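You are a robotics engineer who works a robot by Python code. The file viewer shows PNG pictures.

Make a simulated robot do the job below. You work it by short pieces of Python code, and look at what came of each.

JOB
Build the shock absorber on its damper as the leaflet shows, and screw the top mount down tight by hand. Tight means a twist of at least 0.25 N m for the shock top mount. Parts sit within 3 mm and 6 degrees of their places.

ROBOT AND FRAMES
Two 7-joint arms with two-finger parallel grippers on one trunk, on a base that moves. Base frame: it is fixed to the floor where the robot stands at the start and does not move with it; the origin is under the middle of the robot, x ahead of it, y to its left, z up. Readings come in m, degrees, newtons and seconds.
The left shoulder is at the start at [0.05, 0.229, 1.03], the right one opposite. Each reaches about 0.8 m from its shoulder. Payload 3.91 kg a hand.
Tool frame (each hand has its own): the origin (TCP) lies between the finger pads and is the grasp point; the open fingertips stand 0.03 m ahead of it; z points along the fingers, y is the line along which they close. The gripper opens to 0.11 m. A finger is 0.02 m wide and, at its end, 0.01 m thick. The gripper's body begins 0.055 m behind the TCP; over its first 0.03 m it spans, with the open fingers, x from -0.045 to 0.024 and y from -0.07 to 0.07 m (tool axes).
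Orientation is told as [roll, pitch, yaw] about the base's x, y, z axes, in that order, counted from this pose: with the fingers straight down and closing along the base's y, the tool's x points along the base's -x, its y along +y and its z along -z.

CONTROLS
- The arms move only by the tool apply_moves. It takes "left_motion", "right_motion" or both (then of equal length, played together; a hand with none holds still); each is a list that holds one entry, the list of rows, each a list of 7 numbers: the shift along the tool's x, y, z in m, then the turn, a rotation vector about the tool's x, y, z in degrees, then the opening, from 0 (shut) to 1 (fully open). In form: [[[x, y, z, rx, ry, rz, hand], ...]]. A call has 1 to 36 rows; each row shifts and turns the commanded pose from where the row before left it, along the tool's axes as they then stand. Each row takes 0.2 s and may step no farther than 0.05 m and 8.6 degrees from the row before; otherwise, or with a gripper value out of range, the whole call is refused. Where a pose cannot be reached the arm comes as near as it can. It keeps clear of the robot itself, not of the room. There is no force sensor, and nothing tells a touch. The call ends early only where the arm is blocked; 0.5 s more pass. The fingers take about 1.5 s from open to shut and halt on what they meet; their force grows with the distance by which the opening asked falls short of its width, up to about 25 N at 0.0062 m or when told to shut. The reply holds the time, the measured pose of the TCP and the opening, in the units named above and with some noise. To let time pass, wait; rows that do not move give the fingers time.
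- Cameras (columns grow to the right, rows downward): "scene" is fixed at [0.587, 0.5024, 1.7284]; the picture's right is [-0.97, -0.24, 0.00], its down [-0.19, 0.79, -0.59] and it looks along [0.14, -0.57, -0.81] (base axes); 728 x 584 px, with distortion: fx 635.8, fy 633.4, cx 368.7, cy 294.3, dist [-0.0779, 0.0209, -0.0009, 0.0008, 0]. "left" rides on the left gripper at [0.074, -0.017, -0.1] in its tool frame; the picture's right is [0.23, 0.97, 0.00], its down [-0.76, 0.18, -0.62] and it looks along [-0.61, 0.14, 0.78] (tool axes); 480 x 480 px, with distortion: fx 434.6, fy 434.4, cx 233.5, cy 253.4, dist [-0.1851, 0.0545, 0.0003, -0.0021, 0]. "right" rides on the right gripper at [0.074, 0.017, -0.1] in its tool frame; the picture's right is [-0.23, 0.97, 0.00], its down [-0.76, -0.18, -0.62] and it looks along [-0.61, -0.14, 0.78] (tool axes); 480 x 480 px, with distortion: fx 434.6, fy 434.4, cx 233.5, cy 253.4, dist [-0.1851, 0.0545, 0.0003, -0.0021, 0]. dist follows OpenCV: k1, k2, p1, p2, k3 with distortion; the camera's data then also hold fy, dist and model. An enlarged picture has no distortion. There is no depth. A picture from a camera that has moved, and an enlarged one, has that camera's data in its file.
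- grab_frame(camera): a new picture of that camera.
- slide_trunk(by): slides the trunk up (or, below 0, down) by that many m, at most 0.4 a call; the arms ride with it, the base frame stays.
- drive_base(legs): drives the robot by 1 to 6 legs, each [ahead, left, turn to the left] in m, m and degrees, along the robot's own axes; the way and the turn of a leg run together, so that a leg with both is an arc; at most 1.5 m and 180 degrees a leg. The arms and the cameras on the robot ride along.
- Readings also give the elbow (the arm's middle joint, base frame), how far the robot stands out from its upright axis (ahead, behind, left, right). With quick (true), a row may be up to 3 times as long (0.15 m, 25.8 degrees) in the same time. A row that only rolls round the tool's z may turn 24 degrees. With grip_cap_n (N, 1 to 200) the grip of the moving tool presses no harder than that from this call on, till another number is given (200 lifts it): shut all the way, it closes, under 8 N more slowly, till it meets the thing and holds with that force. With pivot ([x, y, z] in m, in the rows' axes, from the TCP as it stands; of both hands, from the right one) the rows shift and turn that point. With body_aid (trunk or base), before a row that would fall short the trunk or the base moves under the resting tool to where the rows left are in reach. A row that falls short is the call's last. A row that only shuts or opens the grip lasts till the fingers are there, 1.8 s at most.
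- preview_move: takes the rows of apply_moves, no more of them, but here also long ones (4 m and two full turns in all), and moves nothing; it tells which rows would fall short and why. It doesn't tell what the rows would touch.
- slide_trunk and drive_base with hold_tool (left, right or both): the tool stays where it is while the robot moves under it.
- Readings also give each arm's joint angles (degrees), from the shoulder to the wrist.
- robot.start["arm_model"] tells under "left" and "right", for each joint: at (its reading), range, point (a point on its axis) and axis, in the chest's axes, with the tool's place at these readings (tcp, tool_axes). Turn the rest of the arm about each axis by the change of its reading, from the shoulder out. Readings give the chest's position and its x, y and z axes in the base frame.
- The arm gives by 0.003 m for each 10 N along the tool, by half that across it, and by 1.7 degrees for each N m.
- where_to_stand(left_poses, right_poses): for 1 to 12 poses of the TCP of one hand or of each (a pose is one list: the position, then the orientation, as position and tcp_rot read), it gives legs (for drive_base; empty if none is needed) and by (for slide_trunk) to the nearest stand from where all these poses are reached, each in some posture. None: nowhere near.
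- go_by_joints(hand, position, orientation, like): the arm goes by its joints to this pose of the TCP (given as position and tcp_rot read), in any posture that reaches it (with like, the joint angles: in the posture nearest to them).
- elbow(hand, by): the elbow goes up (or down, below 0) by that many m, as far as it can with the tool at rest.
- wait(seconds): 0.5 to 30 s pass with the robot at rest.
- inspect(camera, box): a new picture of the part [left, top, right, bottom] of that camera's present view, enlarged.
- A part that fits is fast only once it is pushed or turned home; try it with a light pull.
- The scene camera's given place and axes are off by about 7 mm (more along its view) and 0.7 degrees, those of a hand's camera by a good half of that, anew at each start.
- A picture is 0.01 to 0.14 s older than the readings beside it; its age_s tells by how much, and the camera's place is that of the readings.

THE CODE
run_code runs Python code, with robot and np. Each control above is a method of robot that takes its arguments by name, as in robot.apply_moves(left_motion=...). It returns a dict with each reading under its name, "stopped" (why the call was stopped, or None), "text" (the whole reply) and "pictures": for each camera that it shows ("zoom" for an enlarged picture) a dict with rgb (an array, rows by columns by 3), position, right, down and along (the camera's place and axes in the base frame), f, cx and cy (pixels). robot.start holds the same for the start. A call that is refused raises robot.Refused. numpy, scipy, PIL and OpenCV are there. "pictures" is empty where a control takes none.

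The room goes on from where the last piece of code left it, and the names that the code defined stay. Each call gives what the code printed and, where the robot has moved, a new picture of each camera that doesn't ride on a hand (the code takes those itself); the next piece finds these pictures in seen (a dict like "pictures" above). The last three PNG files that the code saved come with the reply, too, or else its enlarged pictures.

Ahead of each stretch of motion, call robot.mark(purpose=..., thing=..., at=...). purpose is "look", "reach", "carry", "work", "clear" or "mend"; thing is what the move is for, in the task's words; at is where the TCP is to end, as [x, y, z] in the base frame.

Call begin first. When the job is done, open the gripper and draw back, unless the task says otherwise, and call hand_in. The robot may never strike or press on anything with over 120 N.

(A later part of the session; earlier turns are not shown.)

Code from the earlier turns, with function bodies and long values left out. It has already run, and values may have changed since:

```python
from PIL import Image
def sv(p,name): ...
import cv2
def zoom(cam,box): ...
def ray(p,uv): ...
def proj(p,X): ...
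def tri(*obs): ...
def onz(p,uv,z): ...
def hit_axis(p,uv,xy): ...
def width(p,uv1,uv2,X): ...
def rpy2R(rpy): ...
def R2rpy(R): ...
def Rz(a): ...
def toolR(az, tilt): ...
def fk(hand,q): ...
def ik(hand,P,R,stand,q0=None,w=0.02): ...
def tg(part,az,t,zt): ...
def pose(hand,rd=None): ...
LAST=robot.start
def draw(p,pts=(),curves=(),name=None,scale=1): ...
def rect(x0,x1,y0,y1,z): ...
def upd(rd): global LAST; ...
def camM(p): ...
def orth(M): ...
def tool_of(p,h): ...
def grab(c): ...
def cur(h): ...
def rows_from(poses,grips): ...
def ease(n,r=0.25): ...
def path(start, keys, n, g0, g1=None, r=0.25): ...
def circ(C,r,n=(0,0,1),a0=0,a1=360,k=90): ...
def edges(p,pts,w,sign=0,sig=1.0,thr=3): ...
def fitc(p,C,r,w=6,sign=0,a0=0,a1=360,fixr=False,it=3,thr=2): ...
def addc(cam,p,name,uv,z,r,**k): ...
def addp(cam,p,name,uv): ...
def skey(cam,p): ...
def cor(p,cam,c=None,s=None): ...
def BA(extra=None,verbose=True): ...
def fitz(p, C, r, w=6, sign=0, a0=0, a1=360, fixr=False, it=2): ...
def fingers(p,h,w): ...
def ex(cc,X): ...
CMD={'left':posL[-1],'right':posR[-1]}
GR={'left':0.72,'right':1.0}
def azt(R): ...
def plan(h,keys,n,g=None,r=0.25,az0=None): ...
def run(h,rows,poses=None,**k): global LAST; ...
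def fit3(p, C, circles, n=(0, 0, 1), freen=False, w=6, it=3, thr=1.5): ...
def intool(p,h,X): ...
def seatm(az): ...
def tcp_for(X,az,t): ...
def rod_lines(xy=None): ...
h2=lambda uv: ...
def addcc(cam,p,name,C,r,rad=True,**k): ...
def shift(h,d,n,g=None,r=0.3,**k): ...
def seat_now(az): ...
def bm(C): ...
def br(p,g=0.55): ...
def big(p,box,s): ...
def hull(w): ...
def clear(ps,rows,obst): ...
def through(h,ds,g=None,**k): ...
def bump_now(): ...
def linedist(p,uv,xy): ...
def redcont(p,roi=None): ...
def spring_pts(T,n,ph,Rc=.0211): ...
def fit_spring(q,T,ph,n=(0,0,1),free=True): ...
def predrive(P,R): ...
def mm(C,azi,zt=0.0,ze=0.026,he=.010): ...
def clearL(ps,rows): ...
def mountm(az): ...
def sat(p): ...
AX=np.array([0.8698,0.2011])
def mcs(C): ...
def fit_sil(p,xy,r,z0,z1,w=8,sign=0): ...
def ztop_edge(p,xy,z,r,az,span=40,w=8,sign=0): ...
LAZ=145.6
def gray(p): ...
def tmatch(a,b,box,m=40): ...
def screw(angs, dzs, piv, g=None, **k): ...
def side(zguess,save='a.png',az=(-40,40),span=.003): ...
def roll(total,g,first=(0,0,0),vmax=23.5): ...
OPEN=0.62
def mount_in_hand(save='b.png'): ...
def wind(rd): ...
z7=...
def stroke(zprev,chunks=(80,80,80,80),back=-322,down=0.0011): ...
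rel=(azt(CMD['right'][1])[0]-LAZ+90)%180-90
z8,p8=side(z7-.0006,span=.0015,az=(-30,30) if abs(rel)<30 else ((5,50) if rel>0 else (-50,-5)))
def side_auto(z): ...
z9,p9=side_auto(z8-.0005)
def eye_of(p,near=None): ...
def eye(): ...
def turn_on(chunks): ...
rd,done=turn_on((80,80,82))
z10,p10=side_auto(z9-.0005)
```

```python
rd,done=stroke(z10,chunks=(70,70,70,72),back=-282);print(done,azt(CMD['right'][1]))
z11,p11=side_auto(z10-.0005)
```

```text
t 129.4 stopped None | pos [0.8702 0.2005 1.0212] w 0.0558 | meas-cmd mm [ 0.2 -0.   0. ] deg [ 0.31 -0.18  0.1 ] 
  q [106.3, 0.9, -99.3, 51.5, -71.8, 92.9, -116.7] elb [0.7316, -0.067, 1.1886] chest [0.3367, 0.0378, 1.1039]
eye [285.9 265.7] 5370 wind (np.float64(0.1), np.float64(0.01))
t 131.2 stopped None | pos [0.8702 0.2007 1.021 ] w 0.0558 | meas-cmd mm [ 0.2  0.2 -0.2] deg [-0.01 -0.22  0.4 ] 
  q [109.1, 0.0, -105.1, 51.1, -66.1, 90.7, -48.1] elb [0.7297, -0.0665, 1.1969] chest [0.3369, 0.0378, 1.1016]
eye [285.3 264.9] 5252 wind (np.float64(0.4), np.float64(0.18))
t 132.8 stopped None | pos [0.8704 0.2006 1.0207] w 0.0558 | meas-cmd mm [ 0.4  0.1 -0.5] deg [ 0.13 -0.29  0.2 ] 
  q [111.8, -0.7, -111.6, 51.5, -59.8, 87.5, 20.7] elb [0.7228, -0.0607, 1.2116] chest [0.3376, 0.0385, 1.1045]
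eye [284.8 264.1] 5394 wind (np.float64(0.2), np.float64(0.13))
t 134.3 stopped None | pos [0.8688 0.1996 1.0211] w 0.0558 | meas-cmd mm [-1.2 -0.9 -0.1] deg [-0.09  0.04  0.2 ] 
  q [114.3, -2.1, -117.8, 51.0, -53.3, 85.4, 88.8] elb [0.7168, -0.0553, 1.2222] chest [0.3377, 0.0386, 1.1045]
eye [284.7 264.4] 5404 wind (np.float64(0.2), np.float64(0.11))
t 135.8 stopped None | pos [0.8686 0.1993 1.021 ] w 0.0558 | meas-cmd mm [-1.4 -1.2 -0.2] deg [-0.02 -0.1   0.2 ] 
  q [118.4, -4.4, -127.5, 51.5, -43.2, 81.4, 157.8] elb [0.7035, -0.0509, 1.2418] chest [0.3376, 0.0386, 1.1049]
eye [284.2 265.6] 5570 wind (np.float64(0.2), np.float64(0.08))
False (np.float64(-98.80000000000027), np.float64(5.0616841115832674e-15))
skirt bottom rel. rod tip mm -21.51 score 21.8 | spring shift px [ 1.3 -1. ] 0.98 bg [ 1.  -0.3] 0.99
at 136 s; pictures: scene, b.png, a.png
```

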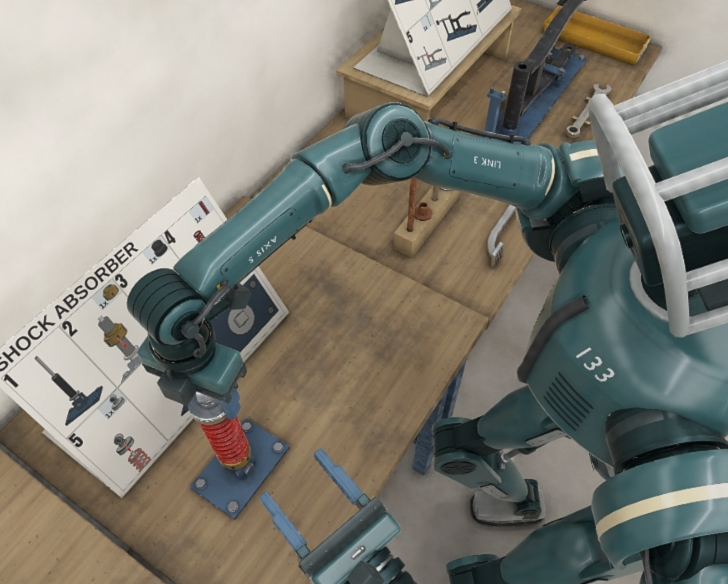

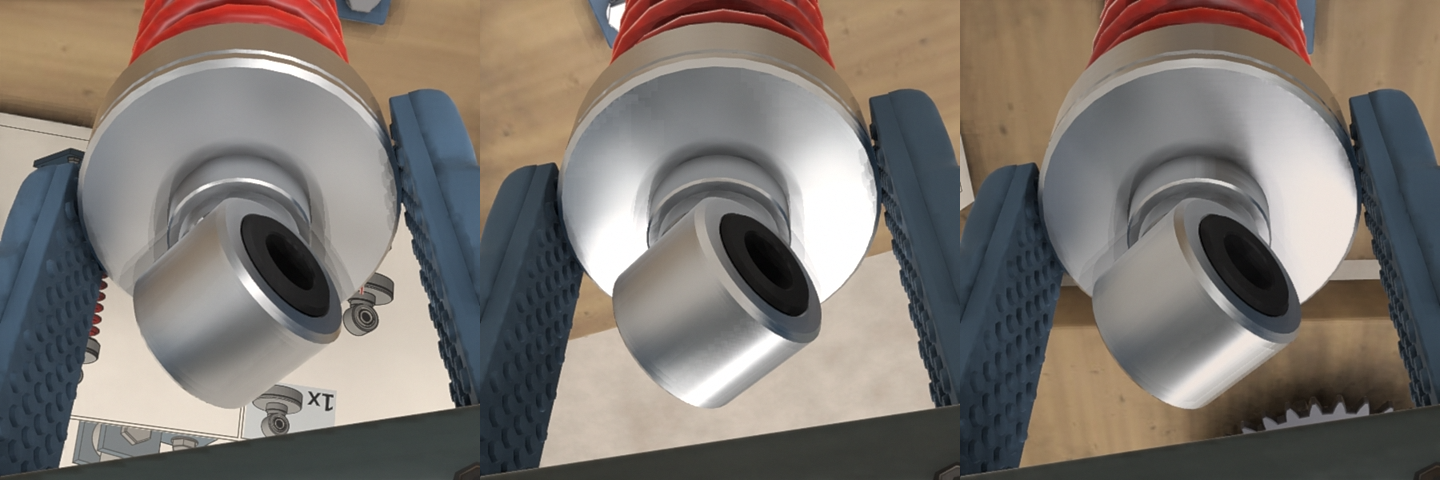

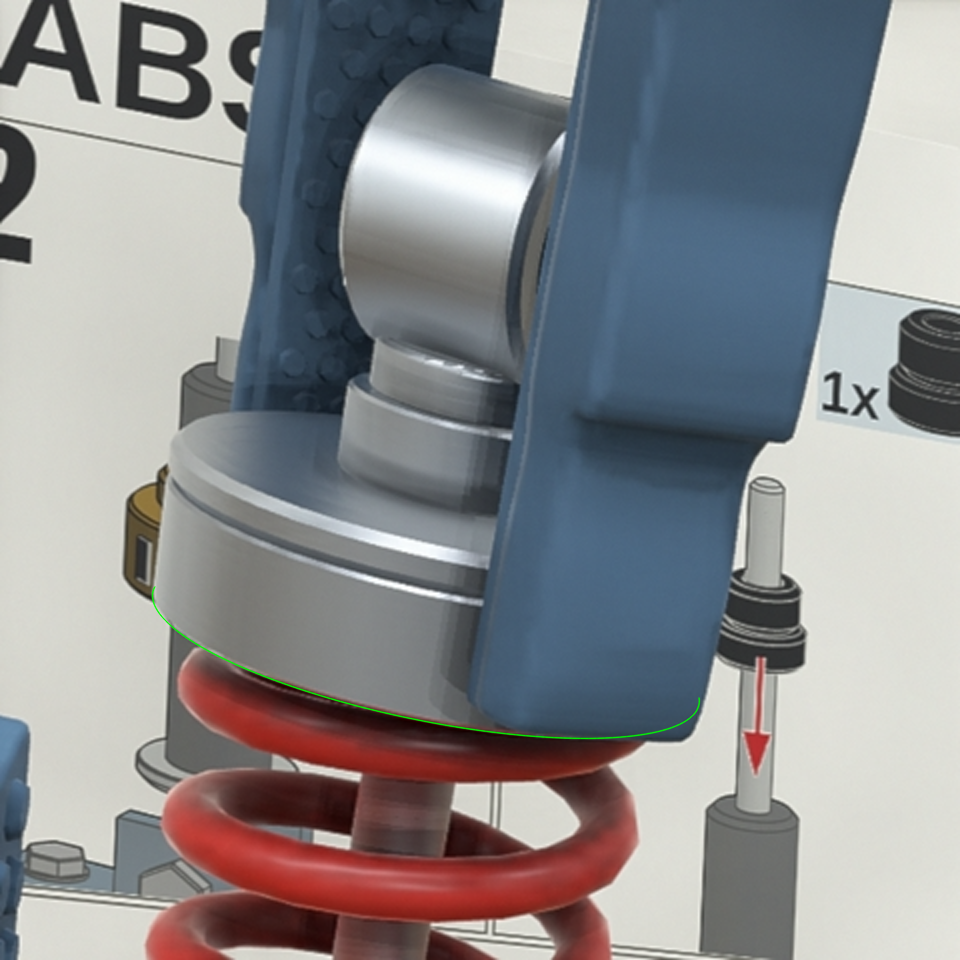

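```python
rd,done=stroke(z11,chunks=(80,80,80,82),back=-322,down=.001);print(done,azt(CMD['right'][1]))
z12,p12=side_auto(z11-.0005)
```

```text
t 140.7 stopped None | pos [0.8684 0.1995 1.0191] w 0.0558 | meas-cmd mm [-1.6 -1.  -1.1] deg [ 0.21 -0.22  0.1 ] 
  q [104.6, 1.1, -96.3, 51.7, -74.9, 94.3, -156.3] elb [0.7386, -0.0709, 1.1814] chest [0.3373, 0.0384, 1.1047]
eye [244.2 258.4] 7705 wind (np.float64(0.1), np.float64(0.0))
t 142.3 stopped None | pos [0.8698 0.201  1.0187] w 0.0555 | meas-cmd mm [-0.2  0.5 -1.5] deg [0.32 0.26 0.2 ] 
  q [107.2, 0.7, -101.8, 51.4, -69.2, 91.8, -77.4] elb [0.7324, -0.067, 1.1925] chest [0.3378, 0.0387, 1.1042]
eye [243.6 256.5] 7520 wind (np.float64(0.2), np.float64(0.14))
t 143.8 stopped None | pos [0.8703 0.201  1.0185] w 0.0555 | meas-cmd mm [ 0.3  0.5 -1.7] deg [ 0.13 -0.18  0.4 ] 
  q [109.9, -0.1, -108.1, 51.7, -63.5, 88.7, 1.4] elb [0.7253, -0.063, 1.2056] chest [0.3369, 0.0375, 1.1044]
eye [242.6 255.3] 7485 wind (np.float64(0.4), np.float64(0.33))
t 145.5 stopped None | pos [0.8698 0.2009 1.018 ] w 0.0555 | meas-cmd mm [-0.2  0.4 -2.2] deg [ 0.   0.  -0.5] 
  q [113.8, -1.8, -116.8, 51.3, -54.5, 85.4, 79.8] elb [0.7138, -0.0582, 1.2213] chest [0.337, 0.0376, 1.1039]
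eye [242.4 255.6] 7617 wind (np.float64(-0.5), np.float64(-0.41))
t 147.2 stopped None | pos [0.8684 0.1978 1.0186] w 0.0555 | meas-cmd mm [-1.6 -2.7 -1.6] deg [-0.08  0.11 -0.1 ] 
  q [118.2, -4.5, -127.6, 51.3, -43.0, 81.7, 157.8] elb [0.7045, -0.0507, 1.2393] chest [0.3369, 0.0366, 1.1037]
eye [214.1 257.1] 6669 wind (np.float64(-0.1), np.float64(-0.06))
True (np.float64(-98.80000000000028), np.float64(5.061684111583267e-15))
skirt bottom rel. rod tip mm -22.41 score 26.0 | spring shift px [ 0.  -0.8] 0.98 bg [ 0.1 -0.6] 0.99
at 147 s; pictures: scene, b.png, a.png
```

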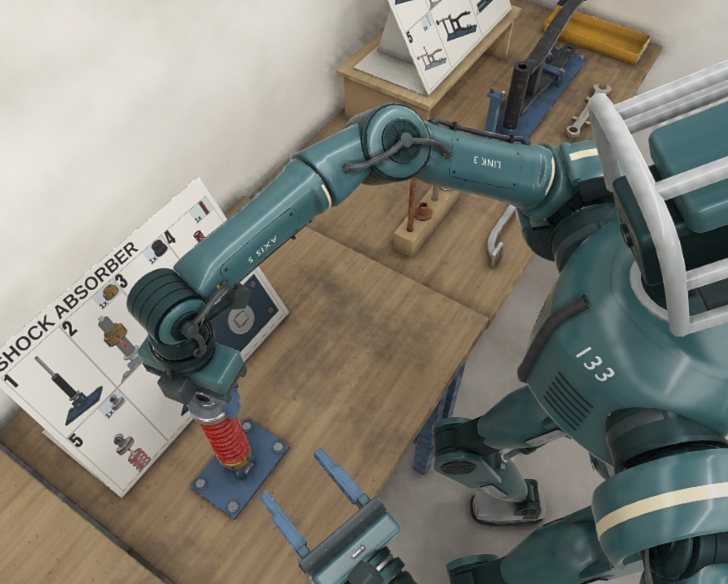

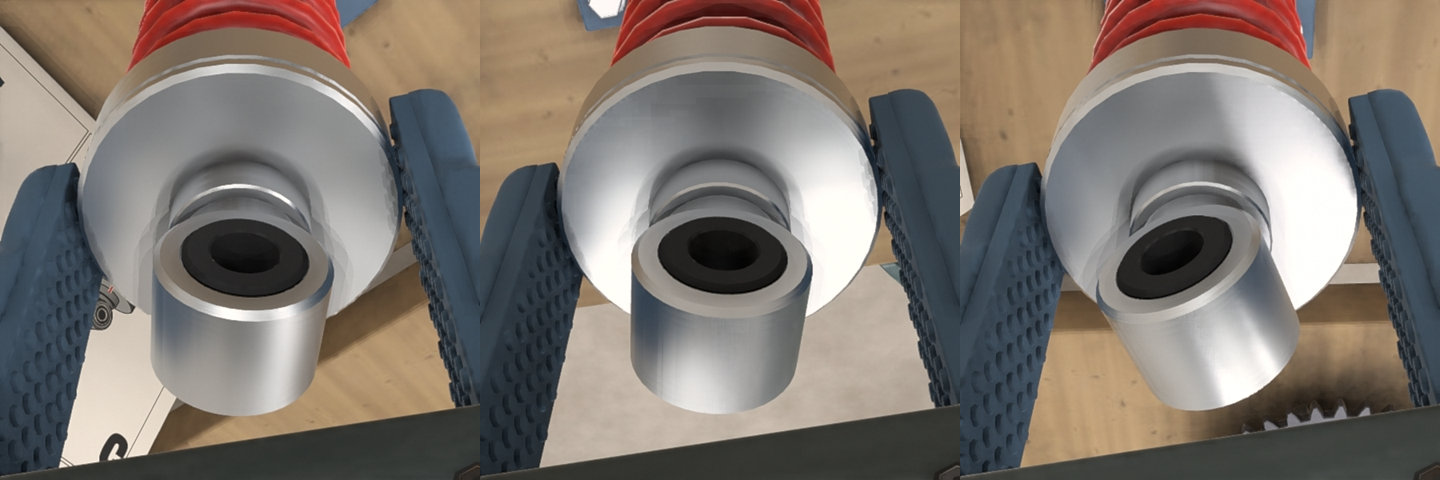

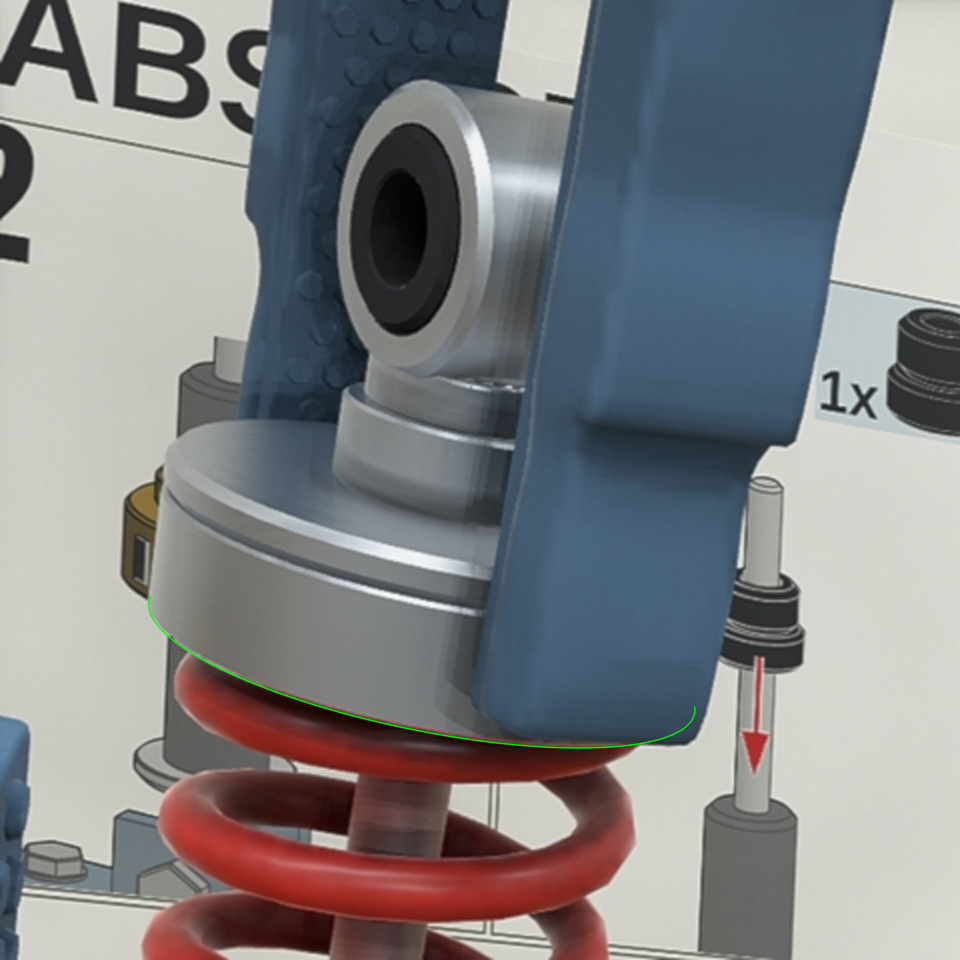

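```python
robot.mark(purpose='work',thing='shock top mount',at=CMD['right'][0].round(4).tolist())
pe0,c0,a0=eye();qa=LAST['right_joint angles']
rd=run('right',[[0,0,0,0,0,0,0.0],[0,0,0,0,0,0,0.0]]+[[0,0,0,0,0,1.0,0.0]]*6,grip_cap_n=200)
pe1,c1,a1=eye();print(c0,c1,'wind',wind(rd),qa)
Image.fromarray(np.hstack([pe0['rgb'],pe1['rgb']])).save('b.png')
pl=zoom('left',[125,50,265,190]);print('eye seen from the left',tmatch(gray(p12),gray(pl),(165,45,250,185),10),'spring',tmatch(gray(p12),gray(pl),(70,390,270,460),10));sv(pl,'a.png')
```

```text
t 149.1 stopped None | pos [0.8704 0.2001 1.0198] w 0.0548 | meas-cmd mm [ 0.4 -0.4 -0.4] deg [0.  0.  1.2] 
  q [118.5, -4.7, -128.2, 51.3, -42.4, 81.2, 162.4] elb [0.7038, -0.0472, 1.2364] chest [0.3365, 0.0367, 1.1037]
[214.  257.1] [209.6 254.9] wind (np.float64(1.2), np.float64(1.11)) [118.2, -4.5, -127.6, 51.3, -43.0, 81.7, 157.8]
eye seen from the left (array([-0.81470181,  1.03069063]), 0.93) spring (array([0.21716255, 0.54224262]), 0.99)
at 149 s; pictures: scene, b.png, a.png
```

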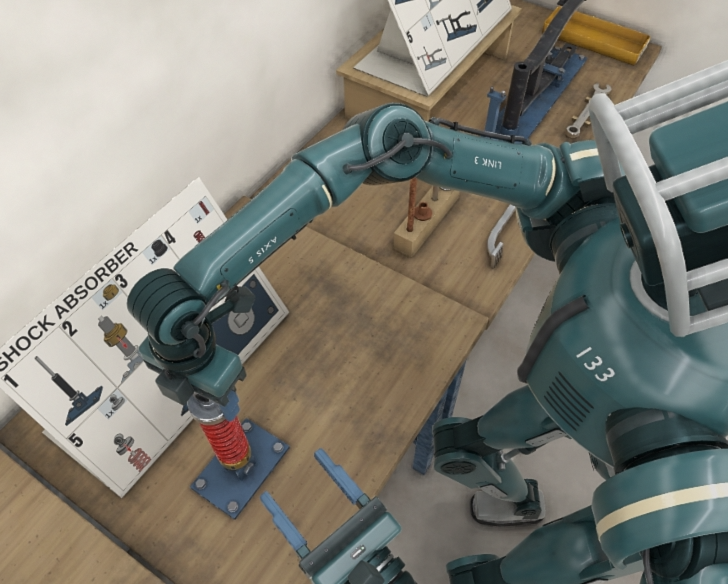

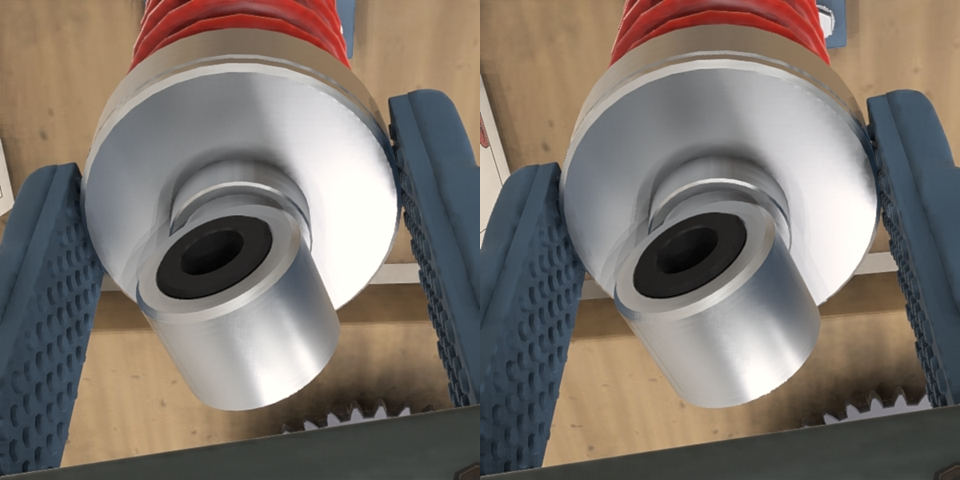

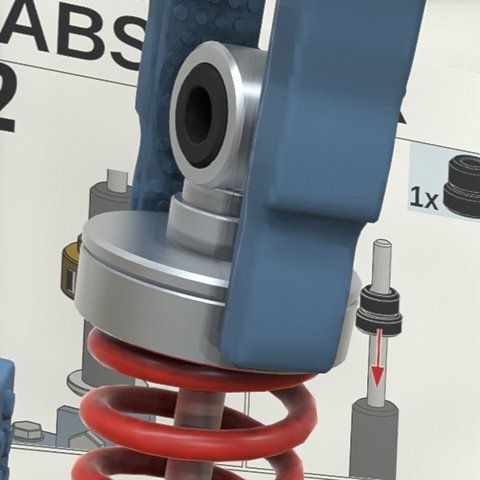

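```python
P0=CMD['right'][0].copy();az0=azt(CMD['right'][1])[0]
GR['right']=0.68
keys=[(0.38,P0+[-0.002,-0.003,0.068],az0+4,0),(0.65,P0+[-0.05,-0.07,0.105],az0+20,0),(1,np.array([0.73,0.0,1.14]),az0+45,0)]
rows,ps=plan('right',keys,14,1.0);GR['right']=0
clear(ps,rows,{'disc':(AX,.028,1.004),'eye':(AX,.018,1.042)})
print(robot.preview_move(right_motion=[rows])['text'])
robot.mark(purpose='clear',thing='shock top mount',at=[0.73,0.0,1.14])
rd=run('right',[[0,0,0,0,0,0,0.68]]+rows)
z13,p13=side(z12,span=.0012)
Lz=zoom('left',[40,60,330,360]);Sz=zoom('scene',[170,360,300,525])
Image.fromarray(cv2.resize(Lz['rgb'],None,fx=2,fy=2,interpolation=cv2.INTER_CUBIC)).save('b.png');sv(Sz,'c.png')
```

```text
rows 14 max step 0.039 6.18
disc [10, 11, 20, 34, 48, 61, 74, 86, 98, 114, 135, 159, 178, 188]
eye [20, 20, 22, 24, 26, 33, 40, 53, 70, 90, 118, 146, 167, 178]
lowest [995, 1005, 1019, 1035, 1049, 1063, 1077, 1089, 1096, 1102, 1106, 1109, 1109, 1110]
every row is in reach
t 153.6 stopped None | pos [7.301e-01 1.000e-04 1.139e+00] w 0.1076 | meas-cmd mm [ 0.1  0.1 -1. ] deg [-0.11 -0.41  0.1 ] 
  q [147.7, 36.3, -117.8, 107.0, -45.3, 89.1, 135.3] elb [0.6417, -0.2866, 1.3184] chest [0.3368, 0.0366, 1.1032]
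skirt bottom rel. rod tip mm -22.36 score 47.3 | spring shift px [ 0.3 -0.4] 0.98 bg [ 0.2 -0.4] 0.99
at 154 s; pictures: scene, a.png, b.png, c.png
```

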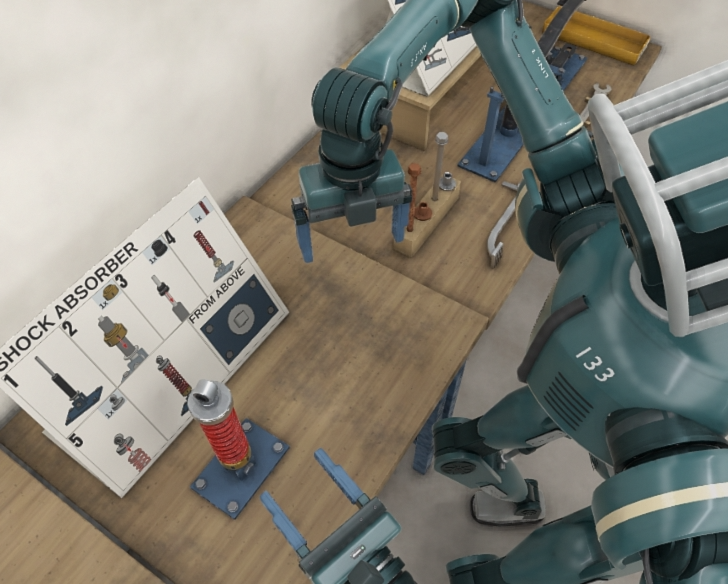

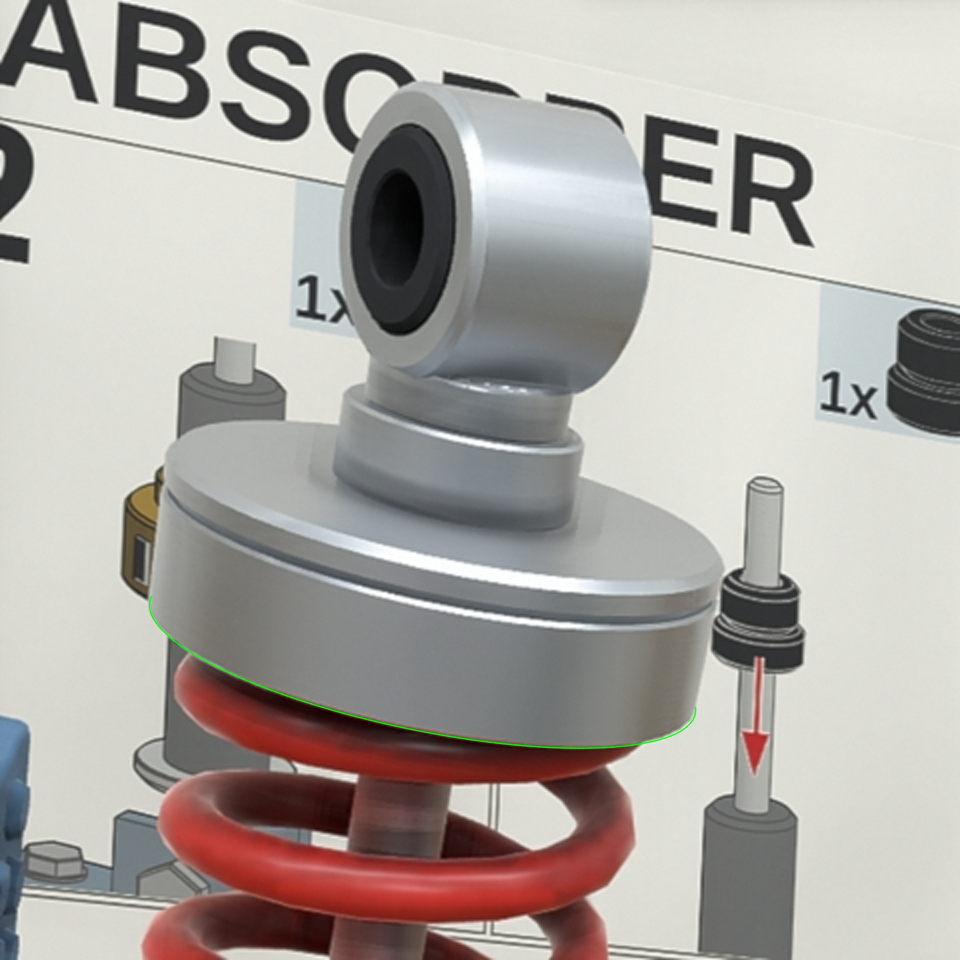

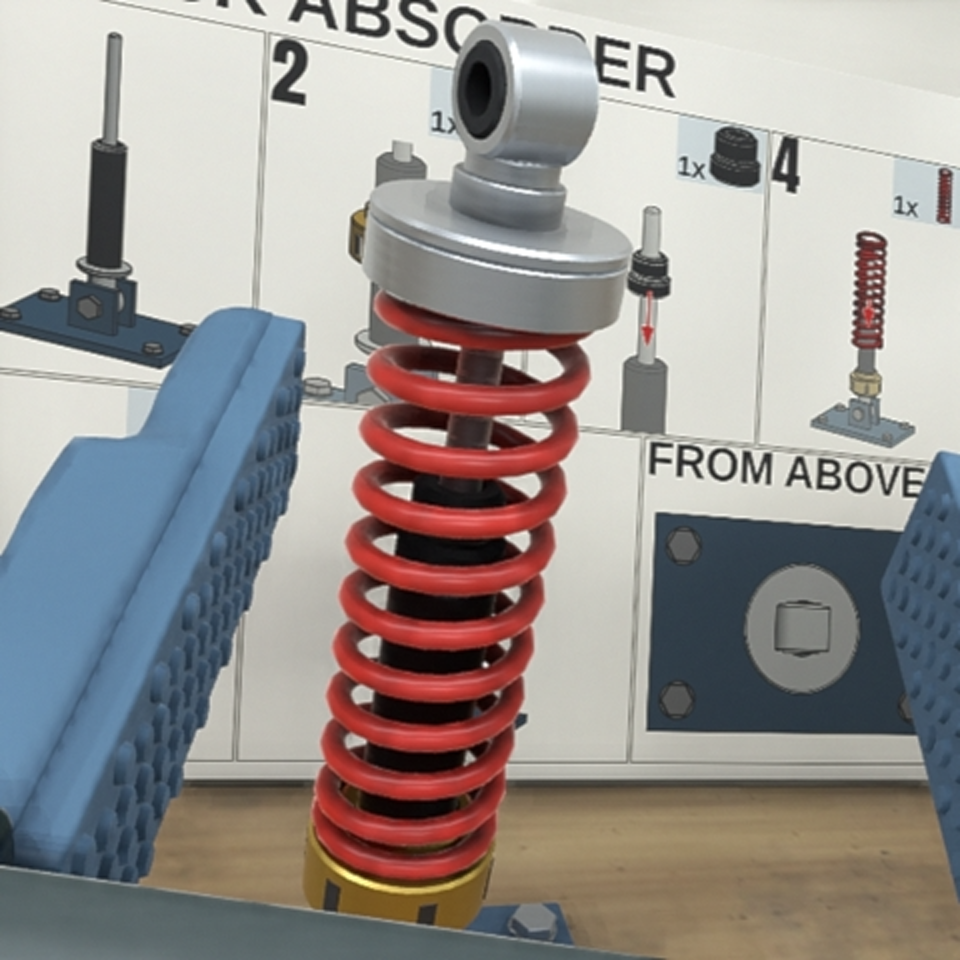

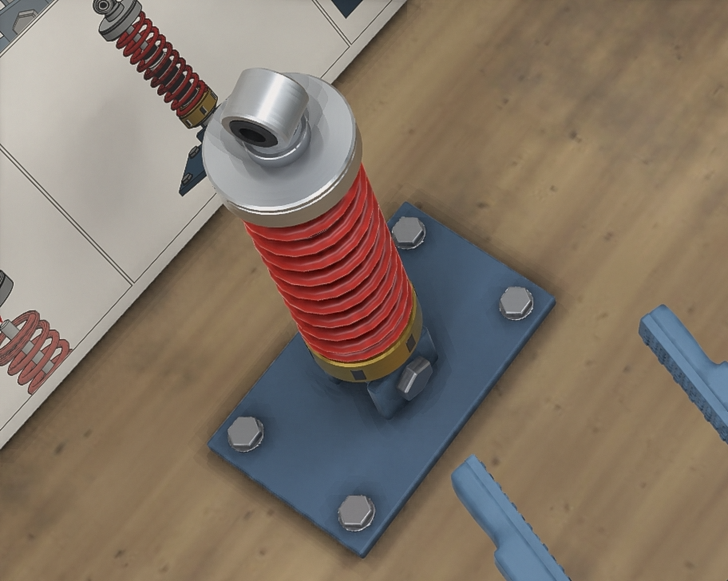

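Request:
hand_in()

```text
Handed in.
```

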